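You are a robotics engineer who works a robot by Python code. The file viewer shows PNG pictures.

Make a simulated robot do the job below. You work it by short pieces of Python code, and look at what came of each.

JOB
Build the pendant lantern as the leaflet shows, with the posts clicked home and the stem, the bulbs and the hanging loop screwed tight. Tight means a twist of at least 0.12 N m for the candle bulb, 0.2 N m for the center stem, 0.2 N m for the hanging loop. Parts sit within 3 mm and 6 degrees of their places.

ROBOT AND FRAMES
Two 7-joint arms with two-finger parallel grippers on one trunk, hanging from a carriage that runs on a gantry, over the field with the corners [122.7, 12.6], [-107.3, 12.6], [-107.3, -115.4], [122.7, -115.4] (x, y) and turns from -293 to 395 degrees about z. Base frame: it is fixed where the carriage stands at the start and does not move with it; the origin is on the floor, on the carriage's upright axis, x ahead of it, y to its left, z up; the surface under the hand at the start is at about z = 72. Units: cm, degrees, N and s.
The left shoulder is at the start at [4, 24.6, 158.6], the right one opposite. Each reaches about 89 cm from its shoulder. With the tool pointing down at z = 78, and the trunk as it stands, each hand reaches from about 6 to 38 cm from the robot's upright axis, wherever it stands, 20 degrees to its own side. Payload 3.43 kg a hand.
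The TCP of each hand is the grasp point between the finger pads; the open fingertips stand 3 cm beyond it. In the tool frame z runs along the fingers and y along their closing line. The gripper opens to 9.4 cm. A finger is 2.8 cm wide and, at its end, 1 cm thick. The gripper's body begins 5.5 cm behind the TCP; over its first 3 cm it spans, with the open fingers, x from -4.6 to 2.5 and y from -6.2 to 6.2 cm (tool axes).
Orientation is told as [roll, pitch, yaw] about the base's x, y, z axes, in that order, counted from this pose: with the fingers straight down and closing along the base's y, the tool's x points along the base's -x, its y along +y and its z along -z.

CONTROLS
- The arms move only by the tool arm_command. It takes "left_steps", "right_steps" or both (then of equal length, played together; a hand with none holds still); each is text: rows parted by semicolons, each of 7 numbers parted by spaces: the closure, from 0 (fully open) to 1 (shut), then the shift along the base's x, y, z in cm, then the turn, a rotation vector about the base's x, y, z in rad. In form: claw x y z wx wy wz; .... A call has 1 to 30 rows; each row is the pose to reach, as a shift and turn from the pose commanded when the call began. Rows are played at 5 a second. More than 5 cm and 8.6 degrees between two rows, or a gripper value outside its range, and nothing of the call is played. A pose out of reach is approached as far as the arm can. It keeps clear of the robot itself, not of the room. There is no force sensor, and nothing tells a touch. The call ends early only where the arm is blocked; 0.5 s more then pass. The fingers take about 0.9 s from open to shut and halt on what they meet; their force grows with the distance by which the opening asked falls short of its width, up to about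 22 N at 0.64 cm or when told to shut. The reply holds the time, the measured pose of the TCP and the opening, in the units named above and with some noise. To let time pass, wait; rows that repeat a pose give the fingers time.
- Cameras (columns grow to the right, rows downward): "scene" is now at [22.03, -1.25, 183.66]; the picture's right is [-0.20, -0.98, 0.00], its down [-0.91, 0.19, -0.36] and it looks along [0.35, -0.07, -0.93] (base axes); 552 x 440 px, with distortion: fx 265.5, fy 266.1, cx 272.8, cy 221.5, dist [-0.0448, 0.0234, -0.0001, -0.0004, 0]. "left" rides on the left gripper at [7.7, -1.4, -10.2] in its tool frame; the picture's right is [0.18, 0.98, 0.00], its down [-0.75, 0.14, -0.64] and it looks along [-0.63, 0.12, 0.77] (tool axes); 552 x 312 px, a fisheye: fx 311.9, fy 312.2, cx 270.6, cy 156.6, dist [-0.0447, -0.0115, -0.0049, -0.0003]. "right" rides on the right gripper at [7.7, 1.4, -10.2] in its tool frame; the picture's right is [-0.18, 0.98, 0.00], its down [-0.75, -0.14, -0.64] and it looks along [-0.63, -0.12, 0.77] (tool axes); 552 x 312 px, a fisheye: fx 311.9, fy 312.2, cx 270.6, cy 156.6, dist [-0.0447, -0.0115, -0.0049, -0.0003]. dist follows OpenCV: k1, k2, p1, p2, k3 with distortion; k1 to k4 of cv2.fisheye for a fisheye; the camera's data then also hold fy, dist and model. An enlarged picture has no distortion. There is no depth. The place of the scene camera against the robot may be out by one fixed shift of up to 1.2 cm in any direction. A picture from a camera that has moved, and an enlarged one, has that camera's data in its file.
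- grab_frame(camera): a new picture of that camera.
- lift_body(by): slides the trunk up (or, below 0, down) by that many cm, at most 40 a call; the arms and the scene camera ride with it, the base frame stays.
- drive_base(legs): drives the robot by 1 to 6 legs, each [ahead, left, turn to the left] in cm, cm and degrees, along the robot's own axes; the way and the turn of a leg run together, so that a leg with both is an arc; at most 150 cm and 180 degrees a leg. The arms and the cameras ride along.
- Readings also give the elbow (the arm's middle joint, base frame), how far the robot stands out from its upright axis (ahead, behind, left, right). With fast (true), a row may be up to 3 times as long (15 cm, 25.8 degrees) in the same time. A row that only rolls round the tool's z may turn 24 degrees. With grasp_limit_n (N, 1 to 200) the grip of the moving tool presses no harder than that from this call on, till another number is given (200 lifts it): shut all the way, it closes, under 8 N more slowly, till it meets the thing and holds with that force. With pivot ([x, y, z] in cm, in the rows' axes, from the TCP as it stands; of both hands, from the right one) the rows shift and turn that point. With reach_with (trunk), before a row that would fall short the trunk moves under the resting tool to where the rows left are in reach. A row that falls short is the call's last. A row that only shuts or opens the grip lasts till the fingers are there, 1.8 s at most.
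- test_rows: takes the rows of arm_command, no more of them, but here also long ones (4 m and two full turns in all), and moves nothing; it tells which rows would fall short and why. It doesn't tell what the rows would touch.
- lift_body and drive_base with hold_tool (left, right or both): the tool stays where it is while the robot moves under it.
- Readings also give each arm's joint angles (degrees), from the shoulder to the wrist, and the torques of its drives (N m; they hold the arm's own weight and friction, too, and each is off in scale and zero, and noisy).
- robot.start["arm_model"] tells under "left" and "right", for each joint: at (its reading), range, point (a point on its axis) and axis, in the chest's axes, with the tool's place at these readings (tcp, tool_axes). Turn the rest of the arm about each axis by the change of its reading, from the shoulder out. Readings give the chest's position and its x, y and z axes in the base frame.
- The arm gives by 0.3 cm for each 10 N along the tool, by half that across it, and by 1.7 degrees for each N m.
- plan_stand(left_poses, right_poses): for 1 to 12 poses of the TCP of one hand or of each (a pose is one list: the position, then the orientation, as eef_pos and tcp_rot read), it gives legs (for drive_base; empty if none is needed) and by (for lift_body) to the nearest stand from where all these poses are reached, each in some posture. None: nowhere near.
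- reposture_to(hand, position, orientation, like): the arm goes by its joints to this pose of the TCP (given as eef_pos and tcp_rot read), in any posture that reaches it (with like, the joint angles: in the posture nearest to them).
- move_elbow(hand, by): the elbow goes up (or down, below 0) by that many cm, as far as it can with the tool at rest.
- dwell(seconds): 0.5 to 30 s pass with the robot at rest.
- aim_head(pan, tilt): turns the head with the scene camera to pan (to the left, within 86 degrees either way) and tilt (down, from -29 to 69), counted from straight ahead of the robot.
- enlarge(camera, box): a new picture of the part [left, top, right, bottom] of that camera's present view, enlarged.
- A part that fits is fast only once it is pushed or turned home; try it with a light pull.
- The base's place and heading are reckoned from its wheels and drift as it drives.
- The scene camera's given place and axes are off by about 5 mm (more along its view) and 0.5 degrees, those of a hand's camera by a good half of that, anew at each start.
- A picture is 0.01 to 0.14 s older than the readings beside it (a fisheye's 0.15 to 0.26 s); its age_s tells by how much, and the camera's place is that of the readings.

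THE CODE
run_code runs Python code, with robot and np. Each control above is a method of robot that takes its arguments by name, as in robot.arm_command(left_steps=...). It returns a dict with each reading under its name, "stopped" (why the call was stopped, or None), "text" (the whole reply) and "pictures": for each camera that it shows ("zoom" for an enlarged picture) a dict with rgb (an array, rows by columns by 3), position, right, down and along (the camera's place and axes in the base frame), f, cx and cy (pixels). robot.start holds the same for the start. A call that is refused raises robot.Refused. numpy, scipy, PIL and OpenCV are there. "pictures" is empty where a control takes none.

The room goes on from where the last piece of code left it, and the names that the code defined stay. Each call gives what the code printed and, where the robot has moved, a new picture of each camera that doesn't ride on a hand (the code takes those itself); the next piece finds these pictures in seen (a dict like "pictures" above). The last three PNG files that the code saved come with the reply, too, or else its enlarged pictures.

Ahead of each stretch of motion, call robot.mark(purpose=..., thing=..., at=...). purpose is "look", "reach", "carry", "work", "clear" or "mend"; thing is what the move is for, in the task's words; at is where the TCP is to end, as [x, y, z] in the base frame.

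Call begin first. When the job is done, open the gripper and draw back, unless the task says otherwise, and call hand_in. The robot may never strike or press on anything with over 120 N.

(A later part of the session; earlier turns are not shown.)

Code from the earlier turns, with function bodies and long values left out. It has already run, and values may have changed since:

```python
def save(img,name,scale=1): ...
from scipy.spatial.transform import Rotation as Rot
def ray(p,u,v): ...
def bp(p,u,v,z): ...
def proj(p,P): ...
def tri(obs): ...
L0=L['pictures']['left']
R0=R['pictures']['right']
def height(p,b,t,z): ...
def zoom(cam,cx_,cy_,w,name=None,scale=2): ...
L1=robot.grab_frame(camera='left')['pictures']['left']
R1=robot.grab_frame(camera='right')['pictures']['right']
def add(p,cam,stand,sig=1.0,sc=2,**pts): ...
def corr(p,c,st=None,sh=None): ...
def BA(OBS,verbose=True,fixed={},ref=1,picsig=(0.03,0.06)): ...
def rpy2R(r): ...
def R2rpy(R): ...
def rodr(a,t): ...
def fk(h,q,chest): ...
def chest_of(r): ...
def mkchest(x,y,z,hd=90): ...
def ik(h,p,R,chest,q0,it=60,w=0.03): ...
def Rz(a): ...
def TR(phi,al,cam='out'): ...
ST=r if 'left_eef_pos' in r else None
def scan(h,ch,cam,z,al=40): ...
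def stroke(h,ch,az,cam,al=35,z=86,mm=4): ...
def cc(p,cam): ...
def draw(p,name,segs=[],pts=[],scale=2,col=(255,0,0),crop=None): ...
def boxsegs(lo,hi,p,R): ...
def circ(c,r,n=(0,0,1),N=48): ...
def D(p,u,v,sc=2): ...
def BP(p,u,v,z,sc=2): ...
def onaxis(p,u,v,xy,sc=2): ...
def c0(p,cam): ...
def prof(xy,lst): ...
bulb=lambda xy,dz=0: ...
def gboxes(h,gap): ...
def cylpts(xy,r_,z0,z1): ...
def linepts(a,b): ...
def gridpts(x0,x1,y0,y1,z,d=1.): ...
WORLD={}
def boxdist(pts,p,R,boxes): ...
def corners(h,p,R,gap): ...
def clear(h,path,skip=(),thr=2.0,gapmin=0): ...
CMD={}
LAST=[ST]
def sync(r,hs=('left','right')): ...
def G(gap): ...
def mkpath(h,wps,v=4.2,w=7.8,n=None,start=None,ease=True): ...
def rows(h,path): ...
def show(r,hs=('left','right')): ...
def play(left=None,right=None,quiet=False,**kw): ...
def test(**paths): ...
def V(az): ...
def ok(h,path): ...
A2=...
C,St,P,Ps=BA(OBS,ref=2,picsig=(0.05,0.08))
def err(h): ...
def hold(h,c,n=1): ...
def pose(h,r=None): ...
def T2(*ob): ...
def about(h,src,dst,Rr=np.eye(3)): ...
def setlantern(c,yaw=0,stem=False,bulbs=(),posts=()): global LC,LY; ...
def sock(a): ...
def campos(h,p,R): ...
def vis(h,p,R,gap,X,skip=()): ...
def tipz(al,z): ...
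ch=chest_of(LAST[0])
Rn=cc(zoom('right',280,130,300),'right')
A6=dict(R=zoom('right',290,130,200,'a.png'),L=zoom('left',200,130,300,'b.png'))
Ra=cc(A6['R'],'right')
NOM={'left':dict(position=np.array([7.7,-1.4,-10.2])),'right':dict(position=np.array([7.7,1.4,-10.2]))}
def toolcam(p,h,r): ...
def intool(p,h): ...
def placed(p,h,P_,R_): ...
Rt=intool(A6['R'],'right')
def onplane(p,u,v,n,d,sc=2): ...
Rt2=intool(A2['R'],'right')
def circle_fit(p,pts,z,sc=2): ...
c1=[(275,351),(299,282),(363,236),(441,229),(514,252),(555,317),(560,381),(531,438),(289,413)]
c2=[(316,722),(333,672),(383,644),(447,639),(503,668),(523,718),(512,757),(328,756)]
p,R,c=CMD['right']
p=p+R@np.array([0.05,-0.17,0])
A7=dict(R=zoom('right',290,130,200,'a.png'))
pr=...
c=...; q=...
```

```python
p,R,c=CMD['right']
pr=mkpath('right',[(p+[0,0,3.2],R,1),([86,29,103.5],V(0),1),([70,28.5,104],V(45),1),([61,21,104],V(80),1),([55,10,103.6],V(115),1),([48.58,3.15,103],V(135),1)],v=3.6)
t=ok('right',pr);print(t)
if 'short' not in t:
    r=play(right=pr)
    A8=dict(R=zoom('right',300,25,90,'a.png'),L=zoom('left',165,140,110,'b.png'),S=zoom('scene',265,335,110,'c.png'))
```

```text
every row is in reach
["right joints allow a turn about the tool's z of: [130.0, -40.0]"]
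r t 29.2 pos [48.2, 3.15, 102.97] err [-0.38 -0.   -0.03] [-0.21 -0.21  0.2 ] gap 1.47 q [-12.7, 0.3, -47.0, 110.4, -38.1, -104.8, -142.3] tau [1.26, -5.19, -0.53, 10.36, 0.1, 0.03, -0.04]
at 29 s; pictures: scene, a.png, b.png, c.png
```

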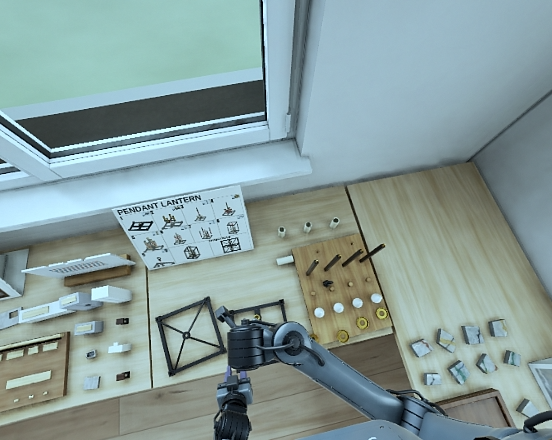

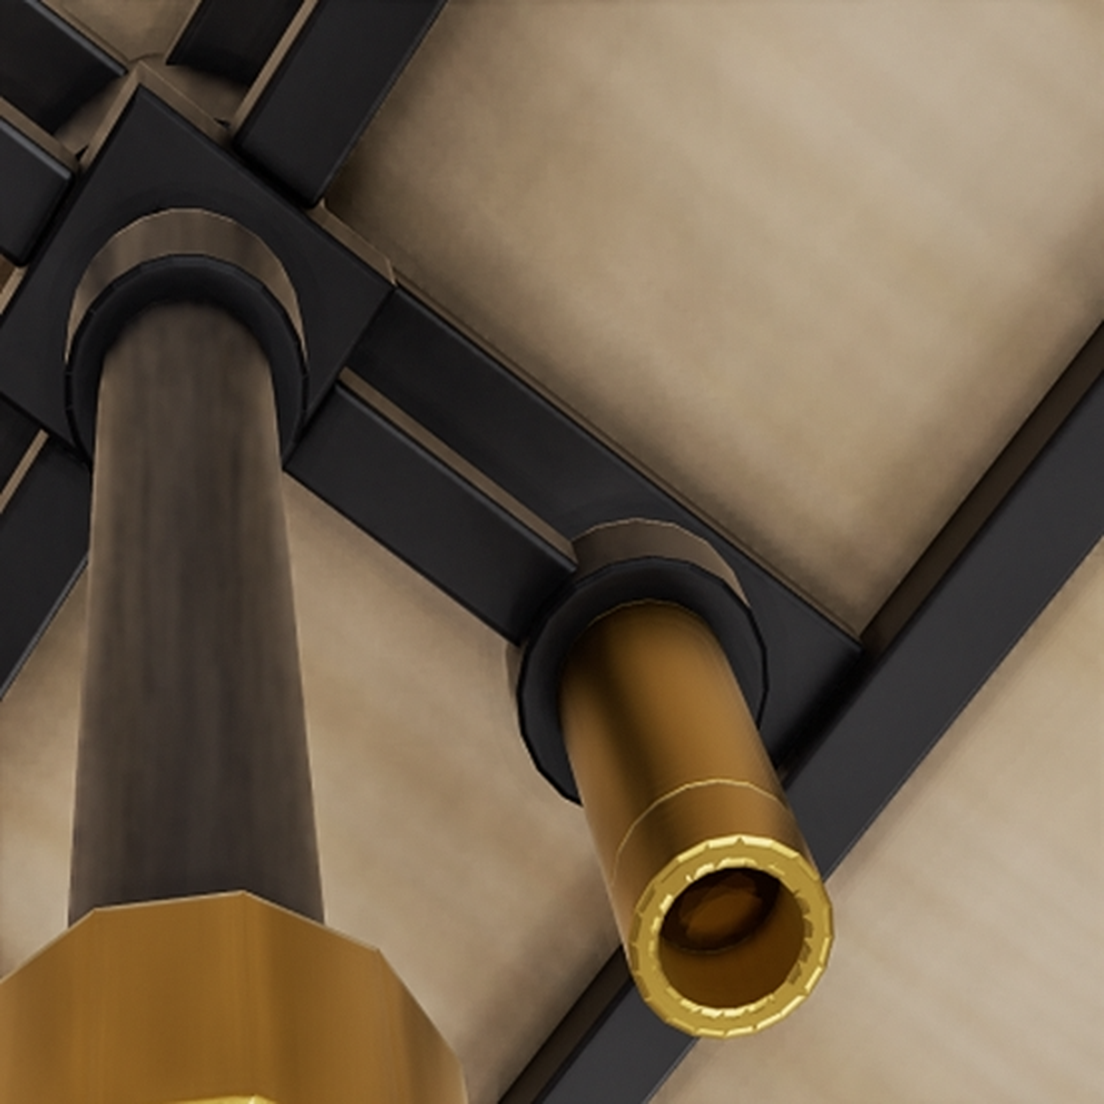

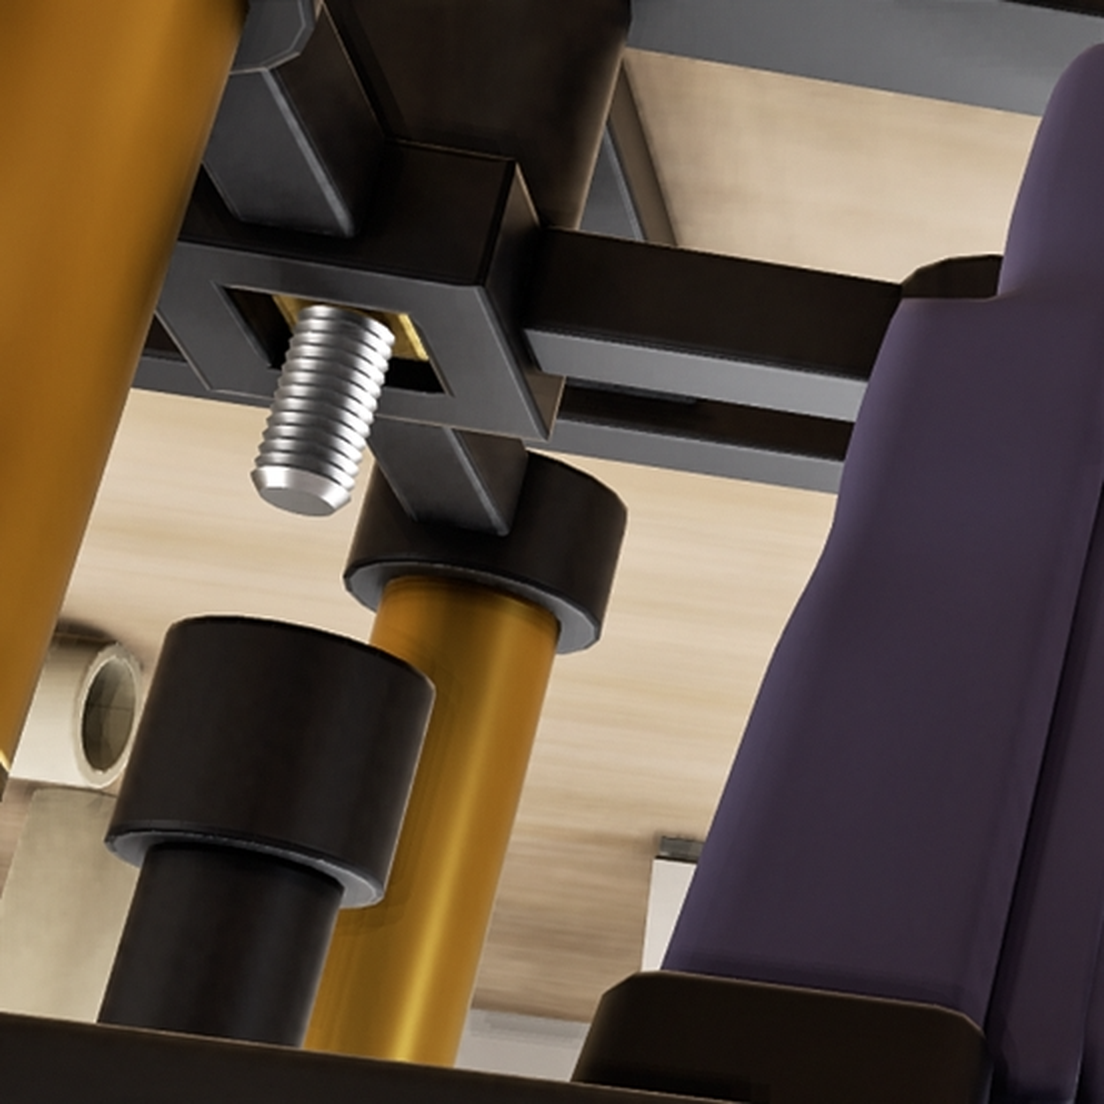

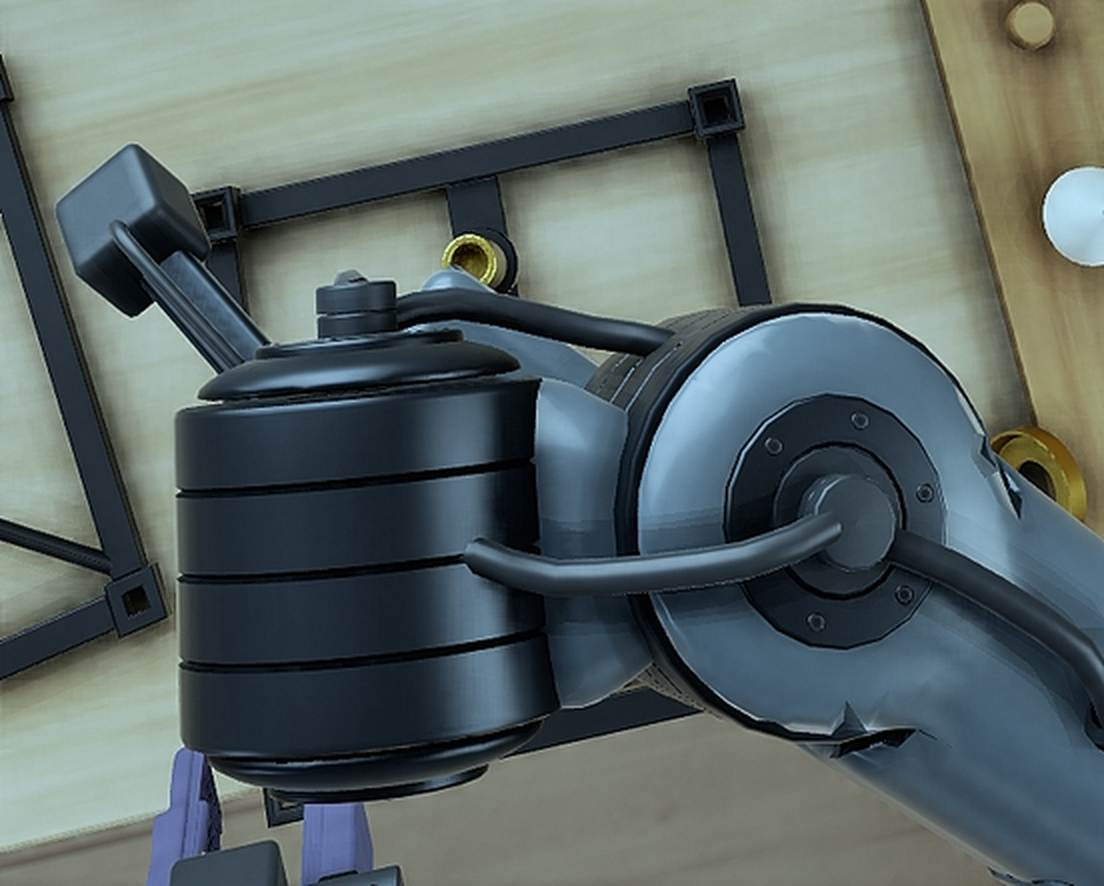

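```python
Ra=cc(A8['R'],'right');La=cc(A8['L'],'left')
def shifted(p,d): q=dict(p);q['position']=p['position']+d;return q
zh=76.95
a,b=BP(Ra,138,88,zh),BP(Ra,390,290,zh);print(a,b,np.linalg.norm(a-b))
m=(a+b)/2;d=(b-a);n_=np.array([d[1],-d[0],0]);n_*=np.sign(n_@(np.r_[LC,zh]-m));hubR=m+n_/2;print('hub by right',hubR)
tw=BP(Ra,733,937,83.62);print('tube',tw)
hl=np.mean([BP(La,*uv,zh) for uv in((218,284),(415,311),(456,397))][::2],0);print('hub by left',hl, onaxis(La,301,497,hl),[BP(La,*uv,zh) for uv in((218,284),(415,311),(456,397))])
Ra2=shifted(Ra,np.r_[LC,zh]-hubR)
st=onaxis(La,301,497,LC);La2=shifted(La,np.r_[LC,st[2]]-st);print(st)
ft=T2((Ra2,186,373),(La2,245.5,864));print('foot top',ft,'bottom',onaxis(La2,299.5,665,ft[0]))
print('by right alone',BP(Ra2,186,373,ft[0][2]))
```

```text
[47.03  4.43 76.95] [49.94  4.4  76.95] 2.9167753877099334
hub by right [48.47  2.96 76.95]
tube [54.35  2.97 83.62]
hub by left [48.46  2.53 76.95] [48.43  2.54 78.37] [array([49.22,  1.77, 76.95]), array([47.66,  1.71, 76.95]), array([47.7 ,  3.3 , 76.95])]
[48.65  3.12 78.15]
foot top (array([48.35,  3.68, 81.2 ]), array([0.06, 0.06])) bottom [48.41  3.66 79.45]
by right alone [48.29  3.7  81.2 ]
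at 29 s; pictures: none, as the robot has not moved
```

```python
A8['R2']=zoom('right',280,90,220,'a.png');Rt=intool(A8['R'],'right')
for z in(21.5,21.75,22):print(onplane(Rt,186,373,[0,0,1],z),np.linalg.norm(onplane(Rt,65,380,[0,0,1],z)-onplane(Rt,307,366,[0,0,1],z))/2)
Rt3=intool(A7['R'],'right');c1=[(304,330),(329,275),(388,232),(465,225),(538,251)]
print(np.linalg.norm(D(La2,106,835)-D(La2,385,893))*np.linalg.norm(ft[0]-La2['position'])/2)
pc=A8['R'];Mc=np.stack([pc['right'],pc['down'],pc['along']],1);Mn=np.stack([NOM['right'][k] for k in('right','down','along')],1);Rtool=Mc@Mn.T
print('tool from camera',pc['position']-Rtool@np.array([7.7,1.4,-10.15]),Rtool[:,2],CMD['right'][0])
a=fk('right',LAST[0]['right_joint angles'],chest_of(LAST[0]));print(a[0],a[1][:,2]*23.4)
draw(intool(A8['R2'],'right'),'a.png',[circ([0,0,z],r_) for z,r_ in((-1.1,.75),(4.25,1.4),(6.7,1.4),(21.75,1.1),(23.5,1.1))])
```

```text
[ 0.33  0.08 21.5 ] 1.0234893785971855
[ 0.28  0.07 21.75] 1.0316639562023218
[ 0.22  0.06 22.  ] 1.0398385338074585
1.0609010275668782
tool from camera [ 48.29   3.35 102.93] [ 0.   -0.01 -1.  ] [ 48.58   3.15 103.  ]
[ 48.1    3.23 103.03] [  0.09  -0.08 -23.4 ]
at 29 s; pictures: a.png
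```

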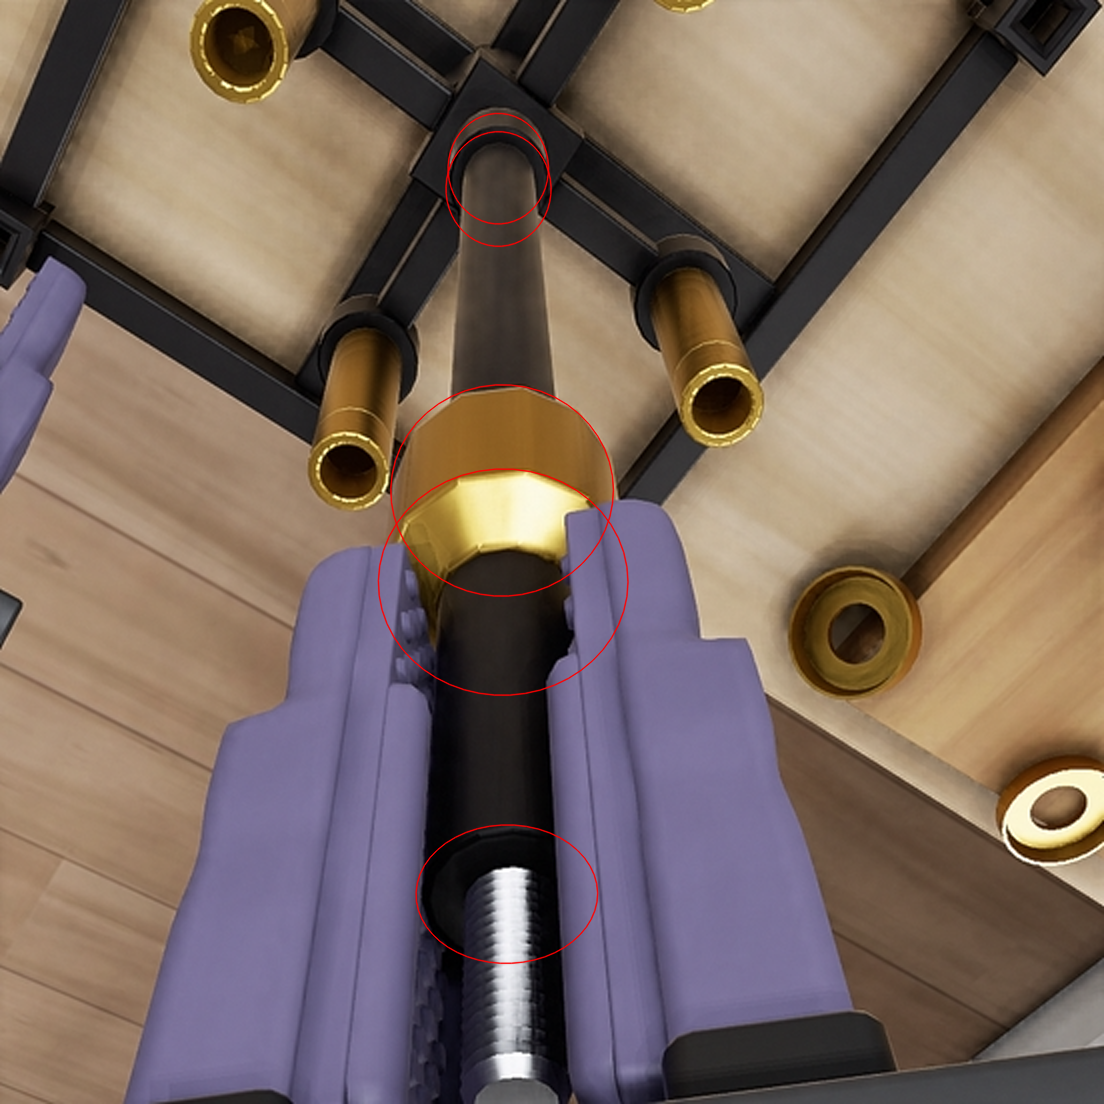

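```python
def rot_to(a,b):
    a=np.array(a,float)/np.linalg.norm(a);b=np.array(b,float)/np.linalg.norm(b);v=np.cross(a,b);s=np.linalg.norm(v)
    return np.eye(3) if s<1e-9 else Rot.from_rotvec(v/s*np.arctan2(s,a@b)).as_matrix()
p,R,c=CMD['right'];dv=R@np.array([.25,.07,21.75]);Rr=rot_to(dv,[0,0,-1]);print(dv)
p2=p+np.array([.21,-.52,0])+np.r_[dv[:2],0]
r=play(right=[(p2-[0,0,.4],Rr@R,1),(p2-[0,0,.9],Rr@R,1)])
A8=dict(R=zoom('right',262,25,90,'a.png'),L=zoom('left',150,140,90,'b.png'))
```

```text
[ -0.13   0.23 -21.75]
["right joints allow a turn about the tool's z of: [140.0, -40.0]"]
r t 30.0 pos [48.42, 3.0, 102.22] err [-0.24  0.14  0.12] [-0.25 -0.23  0.2 ] gap 1.47 q [-12.7, 0.7, -47.1, 109.3, -38.0, -104.0, -141.8] tau [1.22, -4.88, -0.92, 10.33, -0.02, 0.03, 0.02]
at 30 s; pictures: scene, a.png, b.png
```

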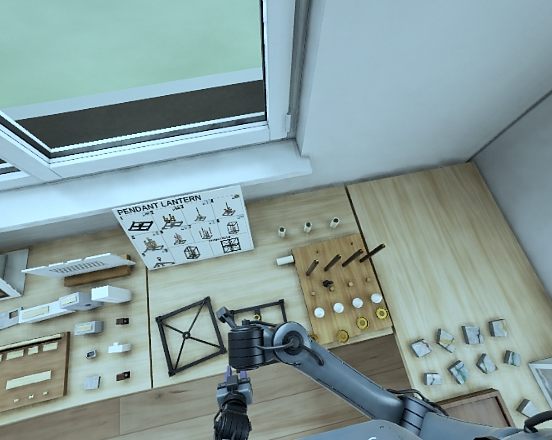

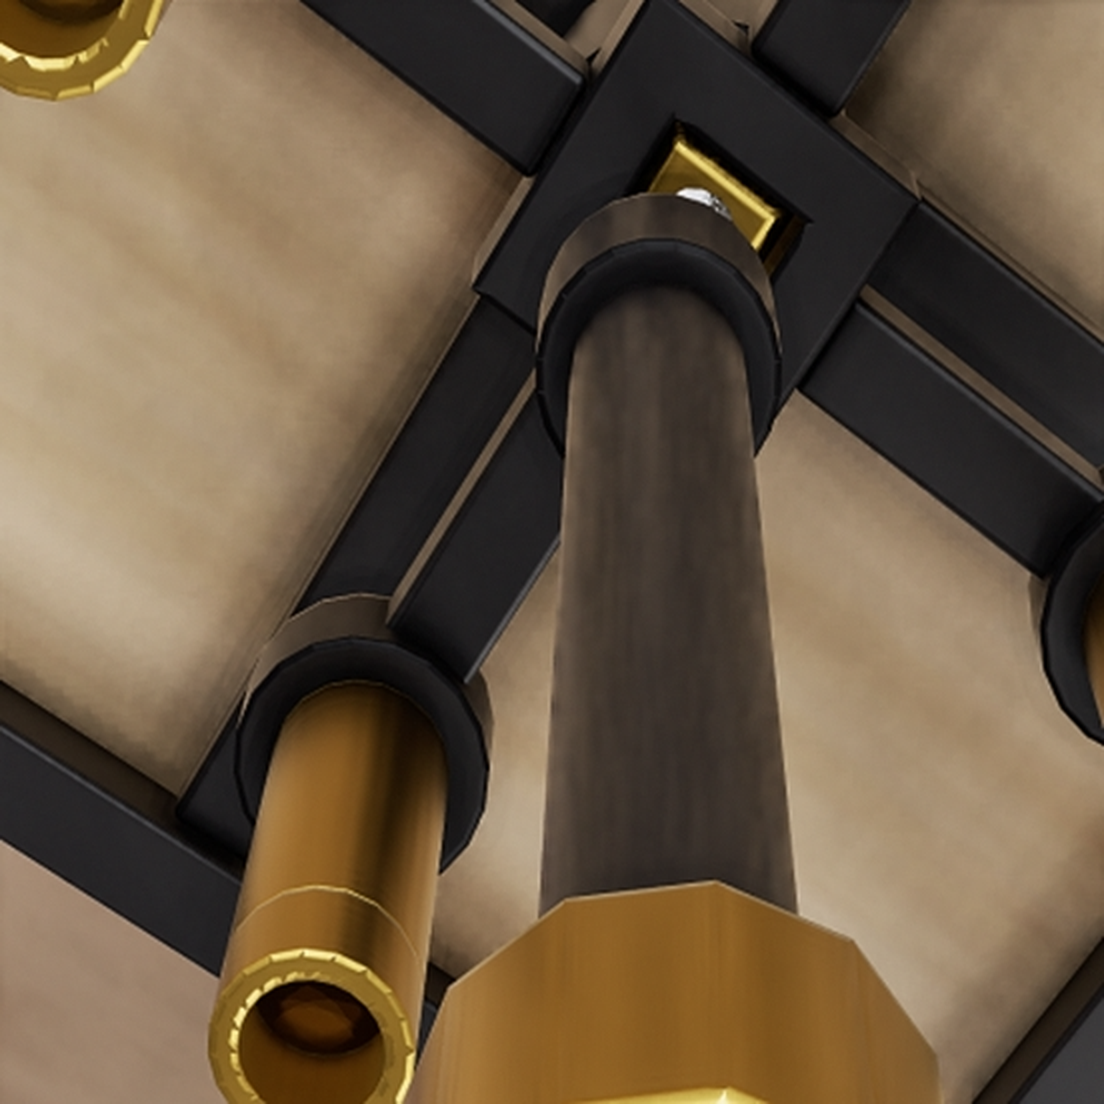

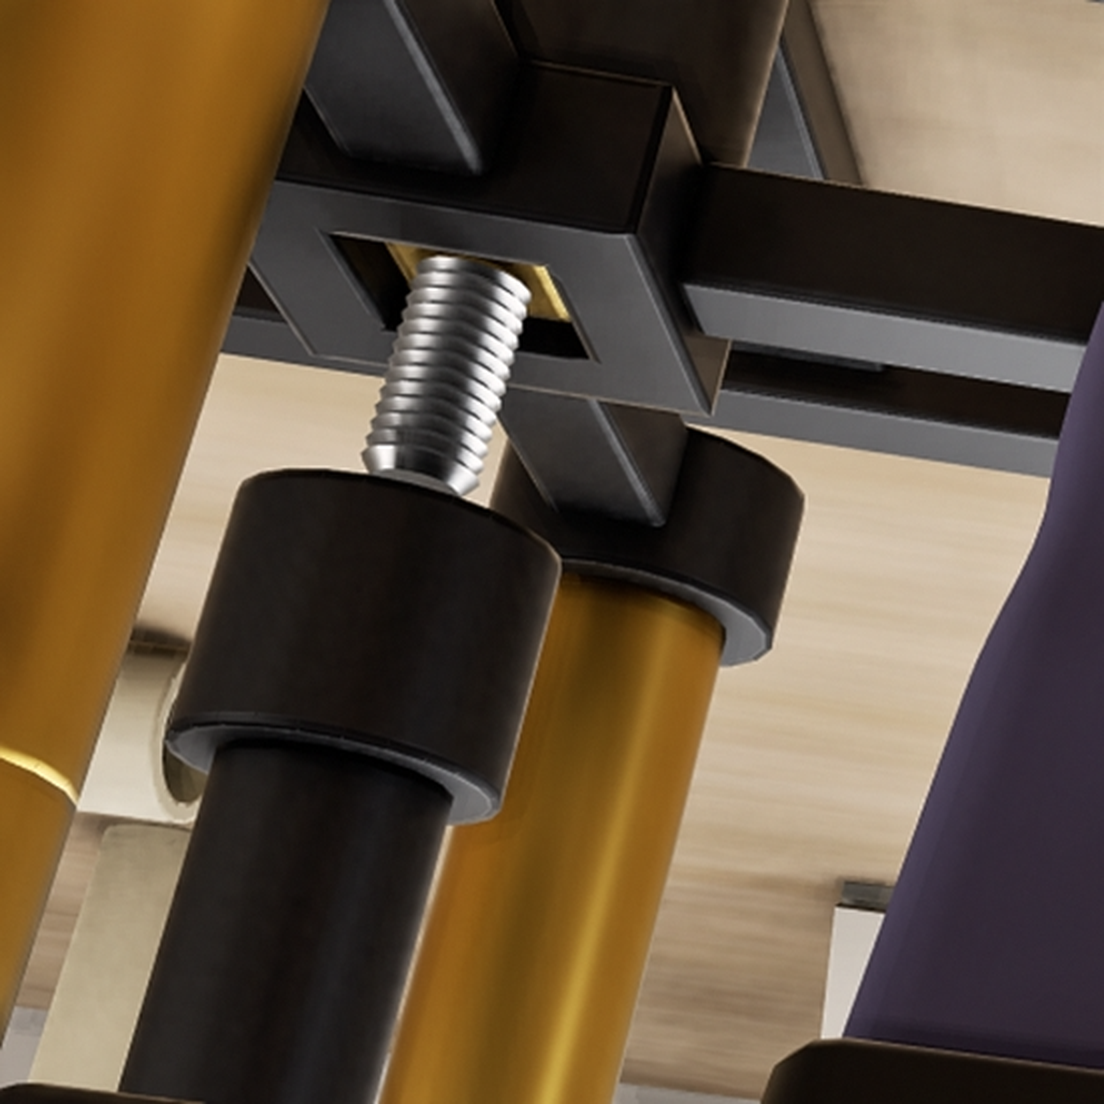

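```python
Ra=cc(A8['R'],'right');La=cc(A8['L'],'left')
hubR=(BP(Ra,915,200,zh)+BP(Ra,480,292,zh))/2;print(hubR,np.linalg.norm(BP(Ra,915,200,zh)-BP(Ra,480,292,zh))/2**.5)
Ra2=shifted(Ra,np.r_[LC,zh]-hubR)
hl=(BP(La,318,229,zh)+BP(La,598,363,zh))/2;print(hl)
La2=shifted(La,np.r_[LC,zh]-hl)
ft=T2((Ra2,659,358),(La2,333,773));print('foot top',ft,'bottom',onaxis(La2,401,525,ft[0]),onaxis(La2,422,484,LC))
print(np.linalg.norm(D(La2,166,738)-D(La2,499,808))*np.linalg.norm(ft[0]-La2['position'])/2)
```

```text
[48.54  3.31 76.95] 2.8809156246180136
[48.5   2.56 76.95]
foot top (array([48.38,  2.89, 80.61]), array([0.06, 0.06])) bottom [48.45  2.86 78.83] [48.51  3.18 78.39]
1.0160072204307733
at 30 s; pictures: none, as the robot has not moved
```

```python
p,R,c=CMD['right']
r=play(right=[(p+[.17,.27,-.15],R,1),(p+[.17,.27,-.3],R,1)])
A8=dict(R=zoom('right',262,25,90,'a.png'),L=zoom('left',150,140,90,'b.png'))
```

```text
["right joints allow a turn about the tool's z of: [140.0, -40.0]"]
r t 30.9 pos [48.56, 3.19, 101.79] err [-0.27  0.06 -0.01] [-0.25 -0.23  0.2 ] gap 1.47 q [-12.5, 1.0, -46.7, 109.0, -38.1, -103.4, -142.0] tau [1.53, -4.95, -0.71, 9.67, 0.05, 0.01, 0.03]
at 31 s; pictures: scene, a.png, b.png
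```

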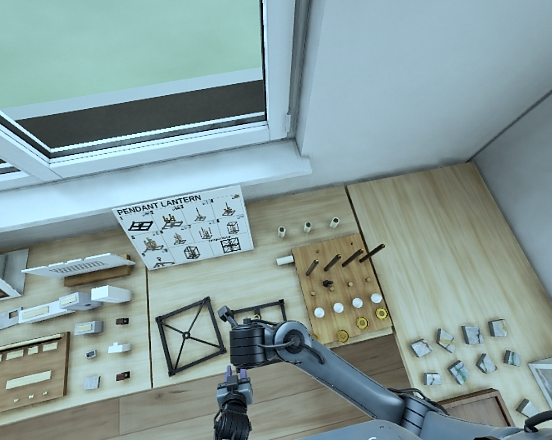

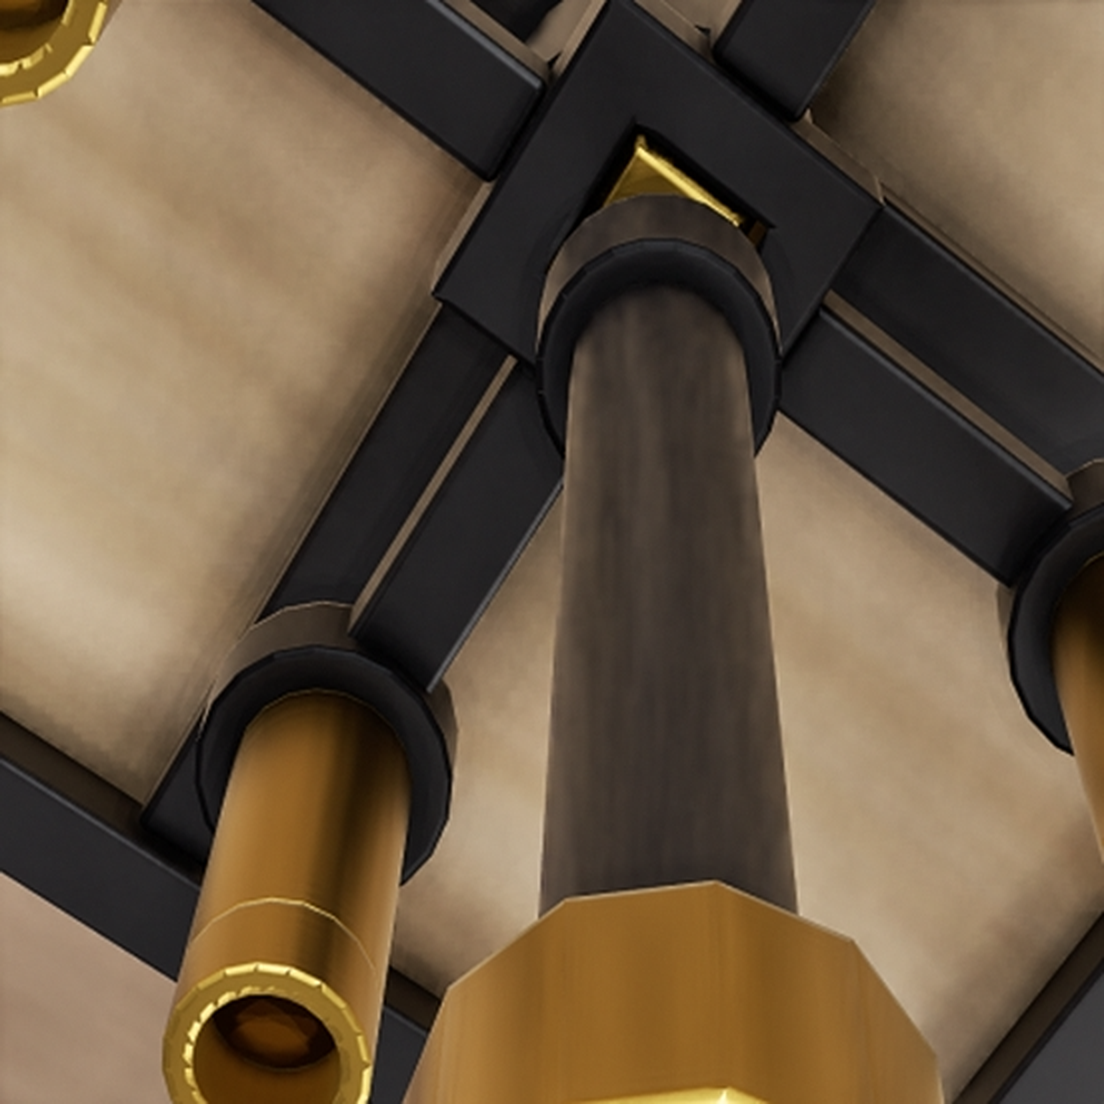

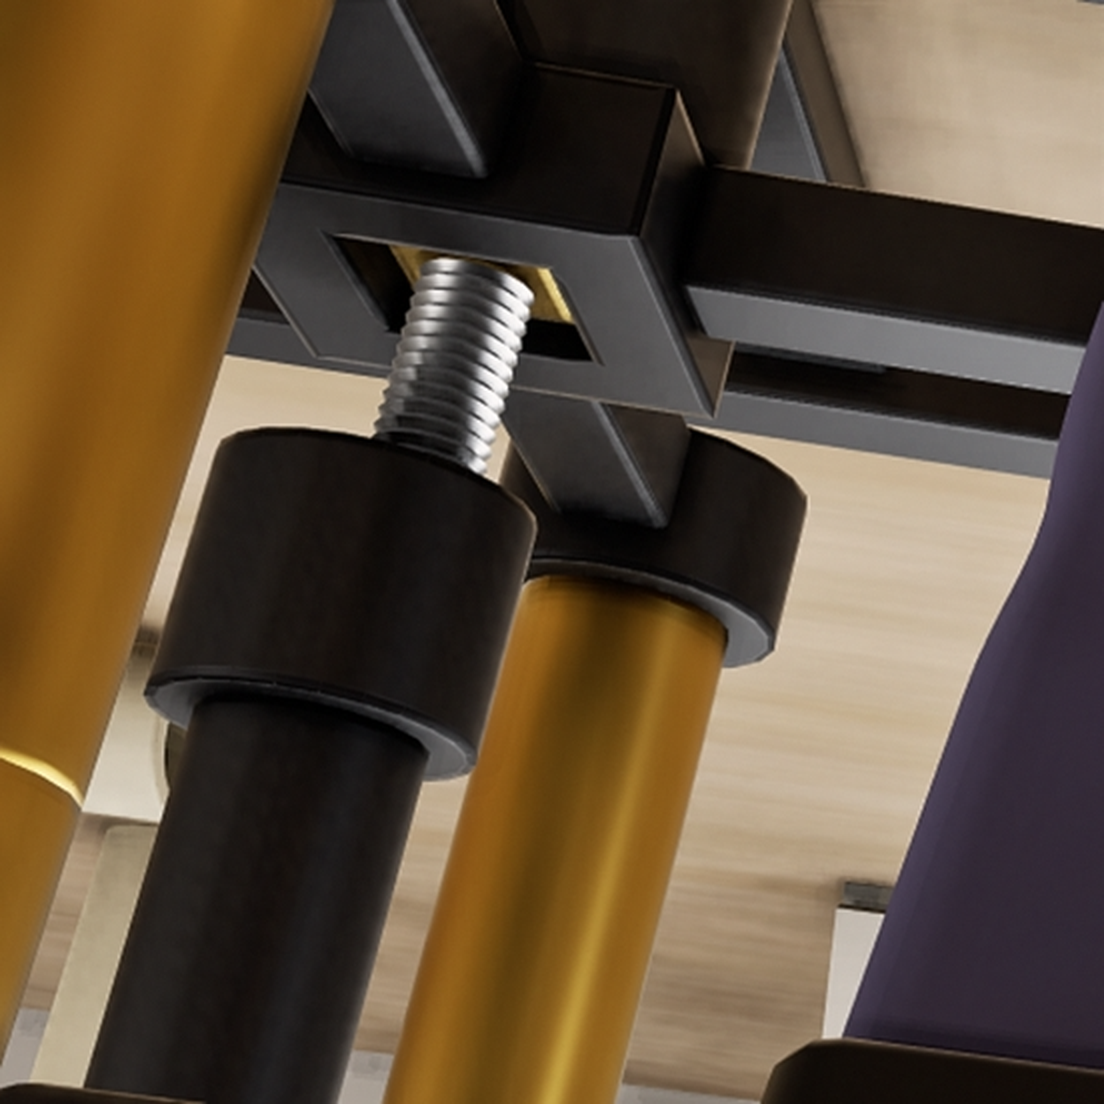

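```python
def lateral(p,uv_part,uv_ref,refxy):
    """offset of a part's upright axis from a reference axis, across this camera's line of sight"""
    a=D(p,*uv_part);b=D(p,*uv_ref);dist=np.linalg.norm(np.array(refxy)[:2]-p['position'][:2])
    ang=np.arctan2(b[0]*a[1]-b[1]*a[0],a[:2]@b[:2]);n=np.array([-b[1],b[0]])/np.hypot(b[0],b[1]);return n,dist*np.tan(ang)
def solve2(*ls): return np.linalg.lstsq(np.array([l[0] for l in ls]),np.array([l[1] for l in ls]),rcond=None)[0]
Ra=cc(A8['R'],'right');La=cc(A8['L'],'left')
l1=lateral(Ra,(659,358),(660,253),LC);l2=lateral(La,(310,728),(462,298),LC);l3=lateral(La,(378,482),(426,486),LC);print(l1,l2,l3,solve2(l1,l2),solve2(l1,l3))
hubR=(BP(Ra,880,207,zh)+BP(Ra,440,298,zh))/2;print(BP(Ra,659,358,80.15)-hubR,BP(Ra,659,358,80.6)-hubR)
hl=(BP(La,322,231,zh)+BP(La,602,365,zh))/2
draw(La,'a.png',prof(hl,[(76.95,.4),(78.35,.4),(78.35,1.05),(80.1,1.05)]))
```

```text
(array([0.82, 0.58]), np.float64(-0.02175485786021051)) (array([-0.94,  0.35]), np.float64(-0.1715646911009993)) (array([-0.94,  0.35]), np.float64(-0.30346573797695126)) [ 0.11 -0.19] [ 0.2  -0.32]
[ 0.05 -0.09  3.2 ] [-0.01  0.    3.65]
at 31 s; pictures: a.png
```

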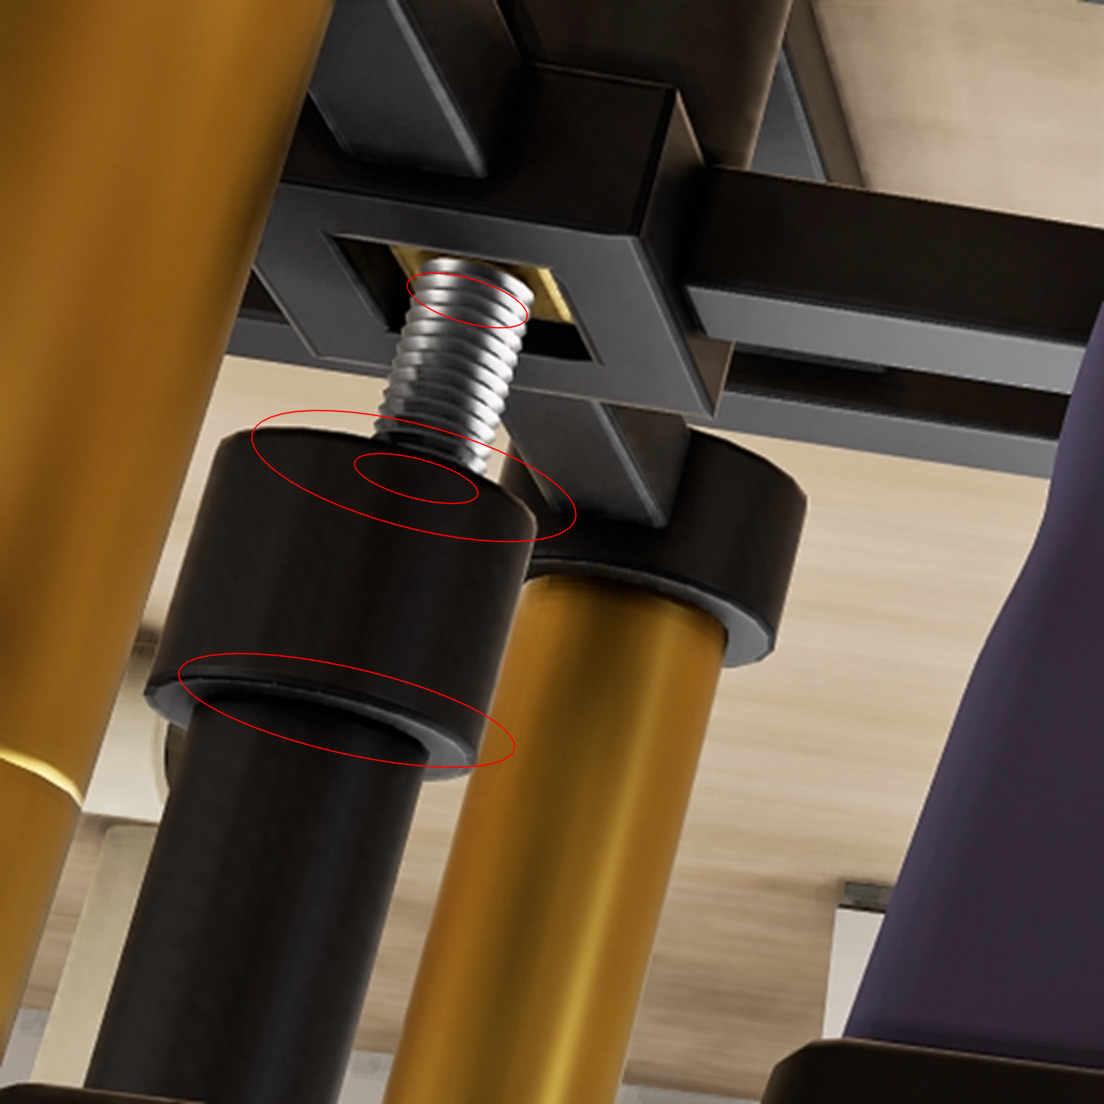

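```python
p,R,c=CMD['right']
r=play(right=[(p+[-.18,.28,0],R,1),(p+[-.18,.28,-.15],R,1),(p+[-.18,.28,-.4],R,1)])
A8=dict(R=zoom('right',262,25,90,'a.png'),L=zoom('left',150,140,90,'b.png'))
```

```text
["right joints allow a turn about the tool's z of: [140.0, -40.0]"]
r t 31.7 pos [48.39, 3.45, 101.43] err [-0.26  0.04  0.03] [-0.32 -0.3   0.2 ] gap 1.47 q [-11.8, 0.9, -46.9, 107.9, -38.1, -102.7, -141.7] tau [1.42, -5.94, -0.13, 9.85, 0.04, -0.13, -0.1]
at 32 s; pictures: scene, a.png, b.png
```

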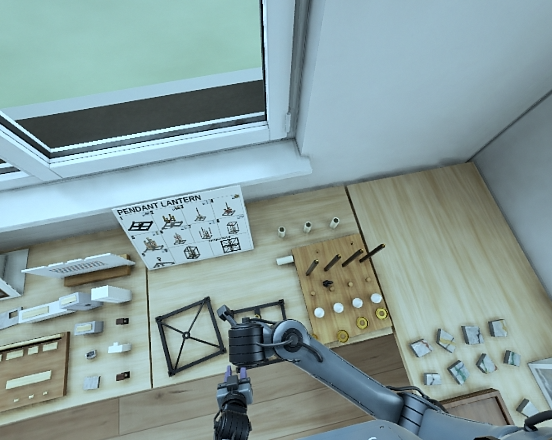

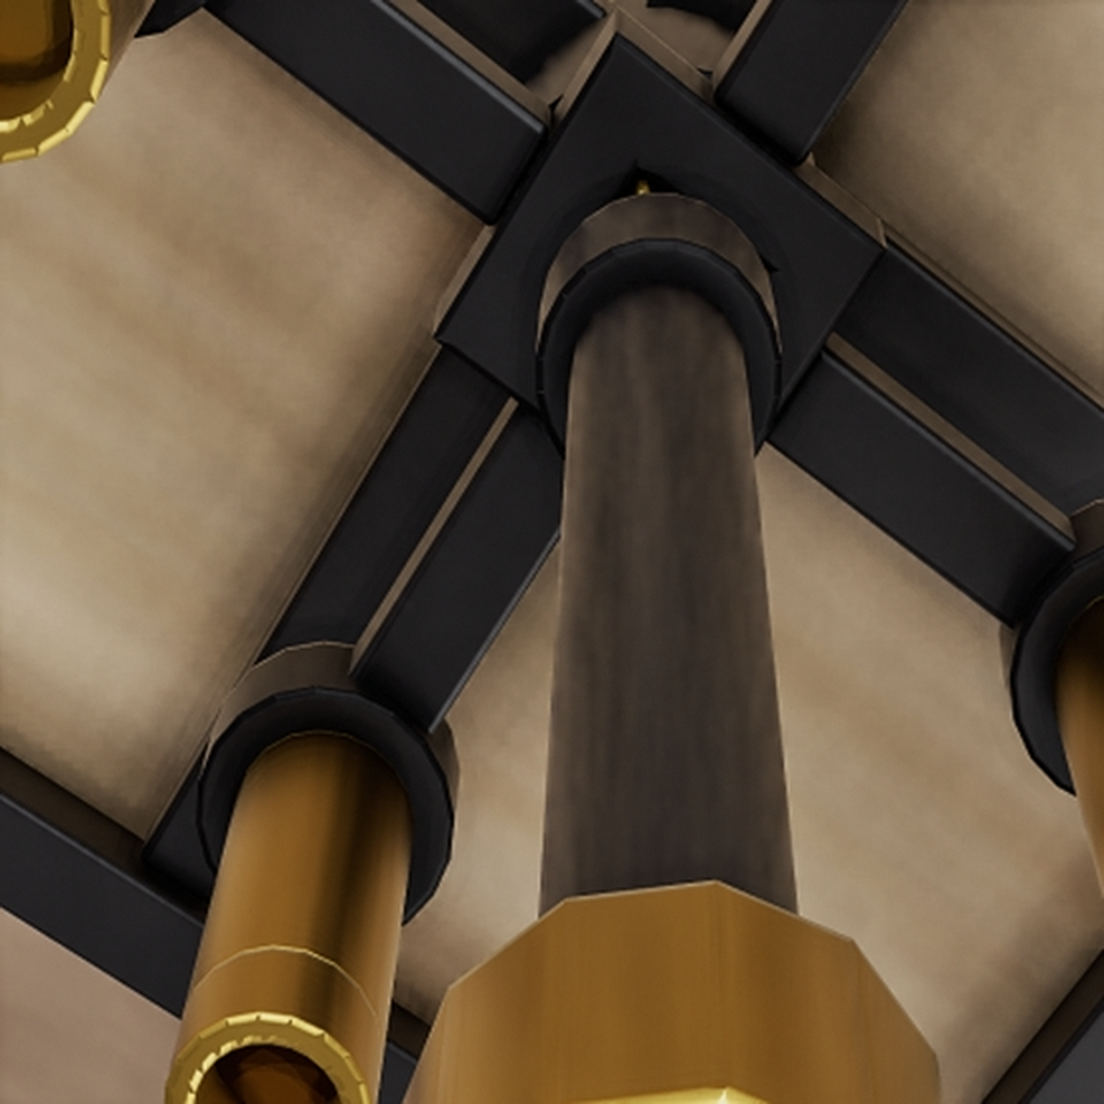

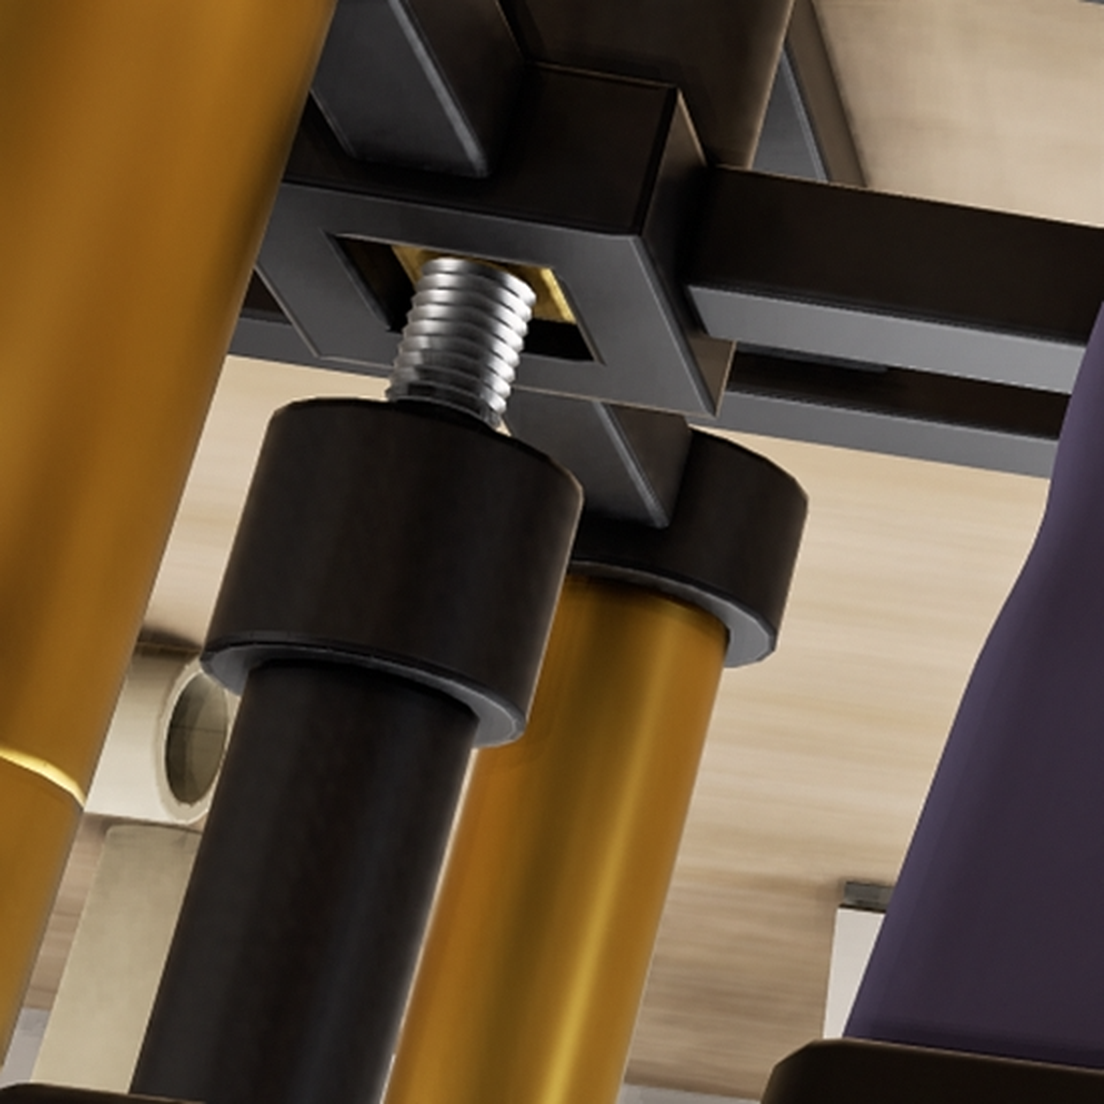

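```python
p,R,c=CMD['right']
r=play(right=[(p+[0,0,-.3],R,1),(p+[0,0,-.6],R,1)])
A9=dict(L=zoom('left',150,140,90,'b.png'))
```

```text
["right joints allow a turn about the tool's z of: [360.0, -50.0]"]
r t 32.4 pos [48.48, 3.53, 100.88] err [-0.17  0.12  0.08] [-0.32 -0.3   0.2 ] gap 1.47 q [-11.4, 1.2, -47.0, 106.9, -38.2, -101.7, -141.3] tau [1.41, -5.66, -0.23, 10.05, 0.0, -0.08, -0.11]
at 32 s; pictures: scene, b.png
```

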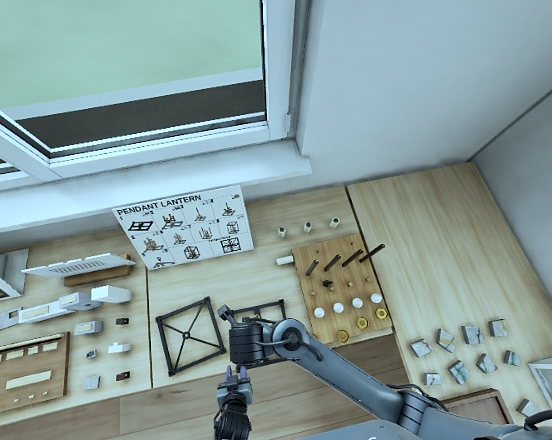

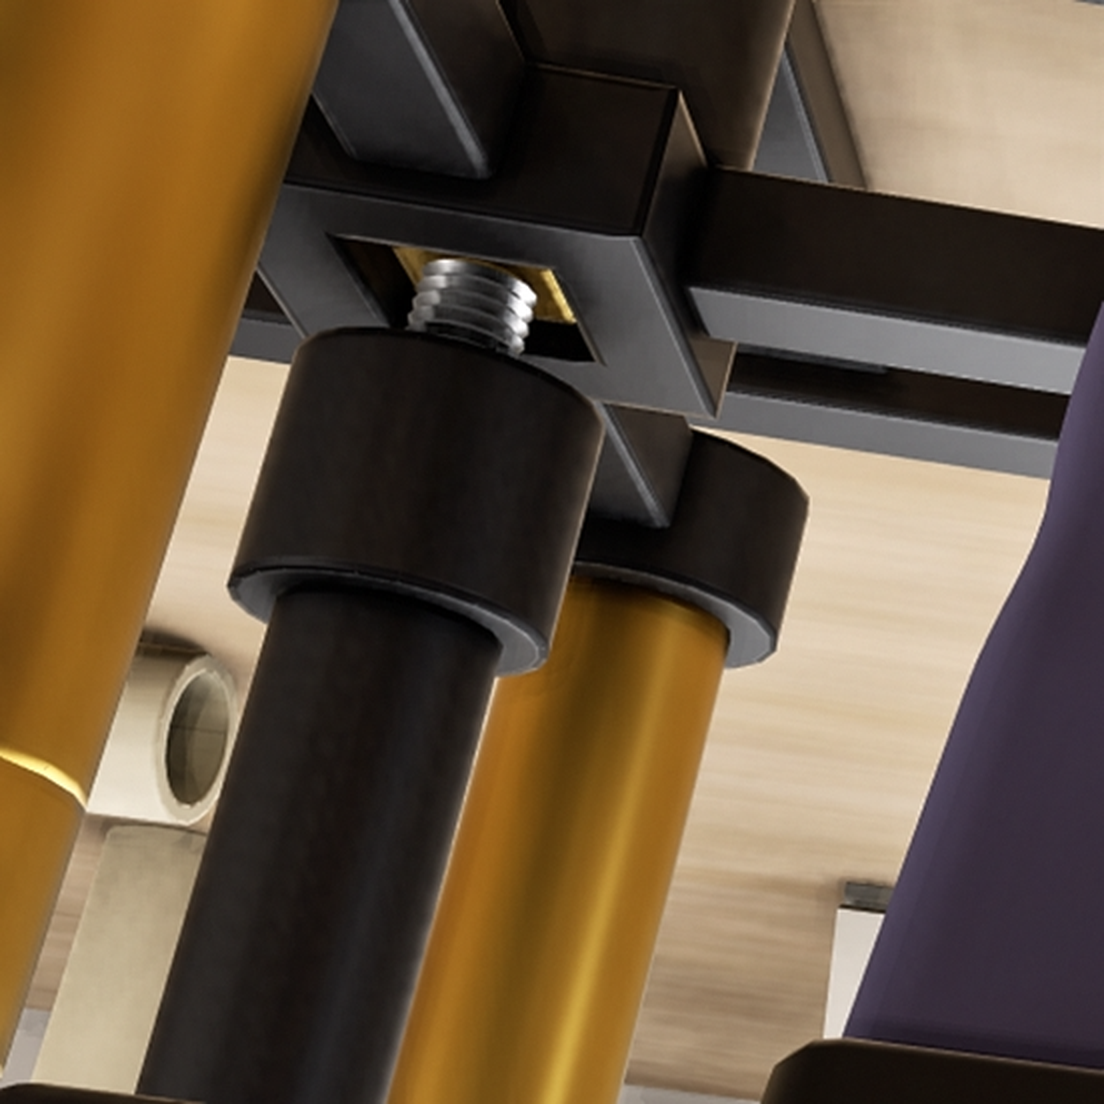

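```python
p,R,c=CMD['right']
r=play(right=[(p+[0,0,-.25],R,1),(p+[0,0,-.45],R,1)])
A10=dict(L=zoom('left',150,140,90,'b.png'))
```

```text
["right joints allow a turn about the tool's z of: [360.0, -50.0]"]
r t 33.1 pos [48.62, 3.11, 100.72] err [-0.03 -0.3   0.37] [-0.25 -0.23  0.5 ] gap 1.47 q [-11.2, 1.8, -47.7, 107.0, -38.3, -101.3, -140.6] tau [2.47, -5.42, 1.58, 8.23, 0.24, 0.42, -0.25]
at 33 s; pictures: scene, b.png
```

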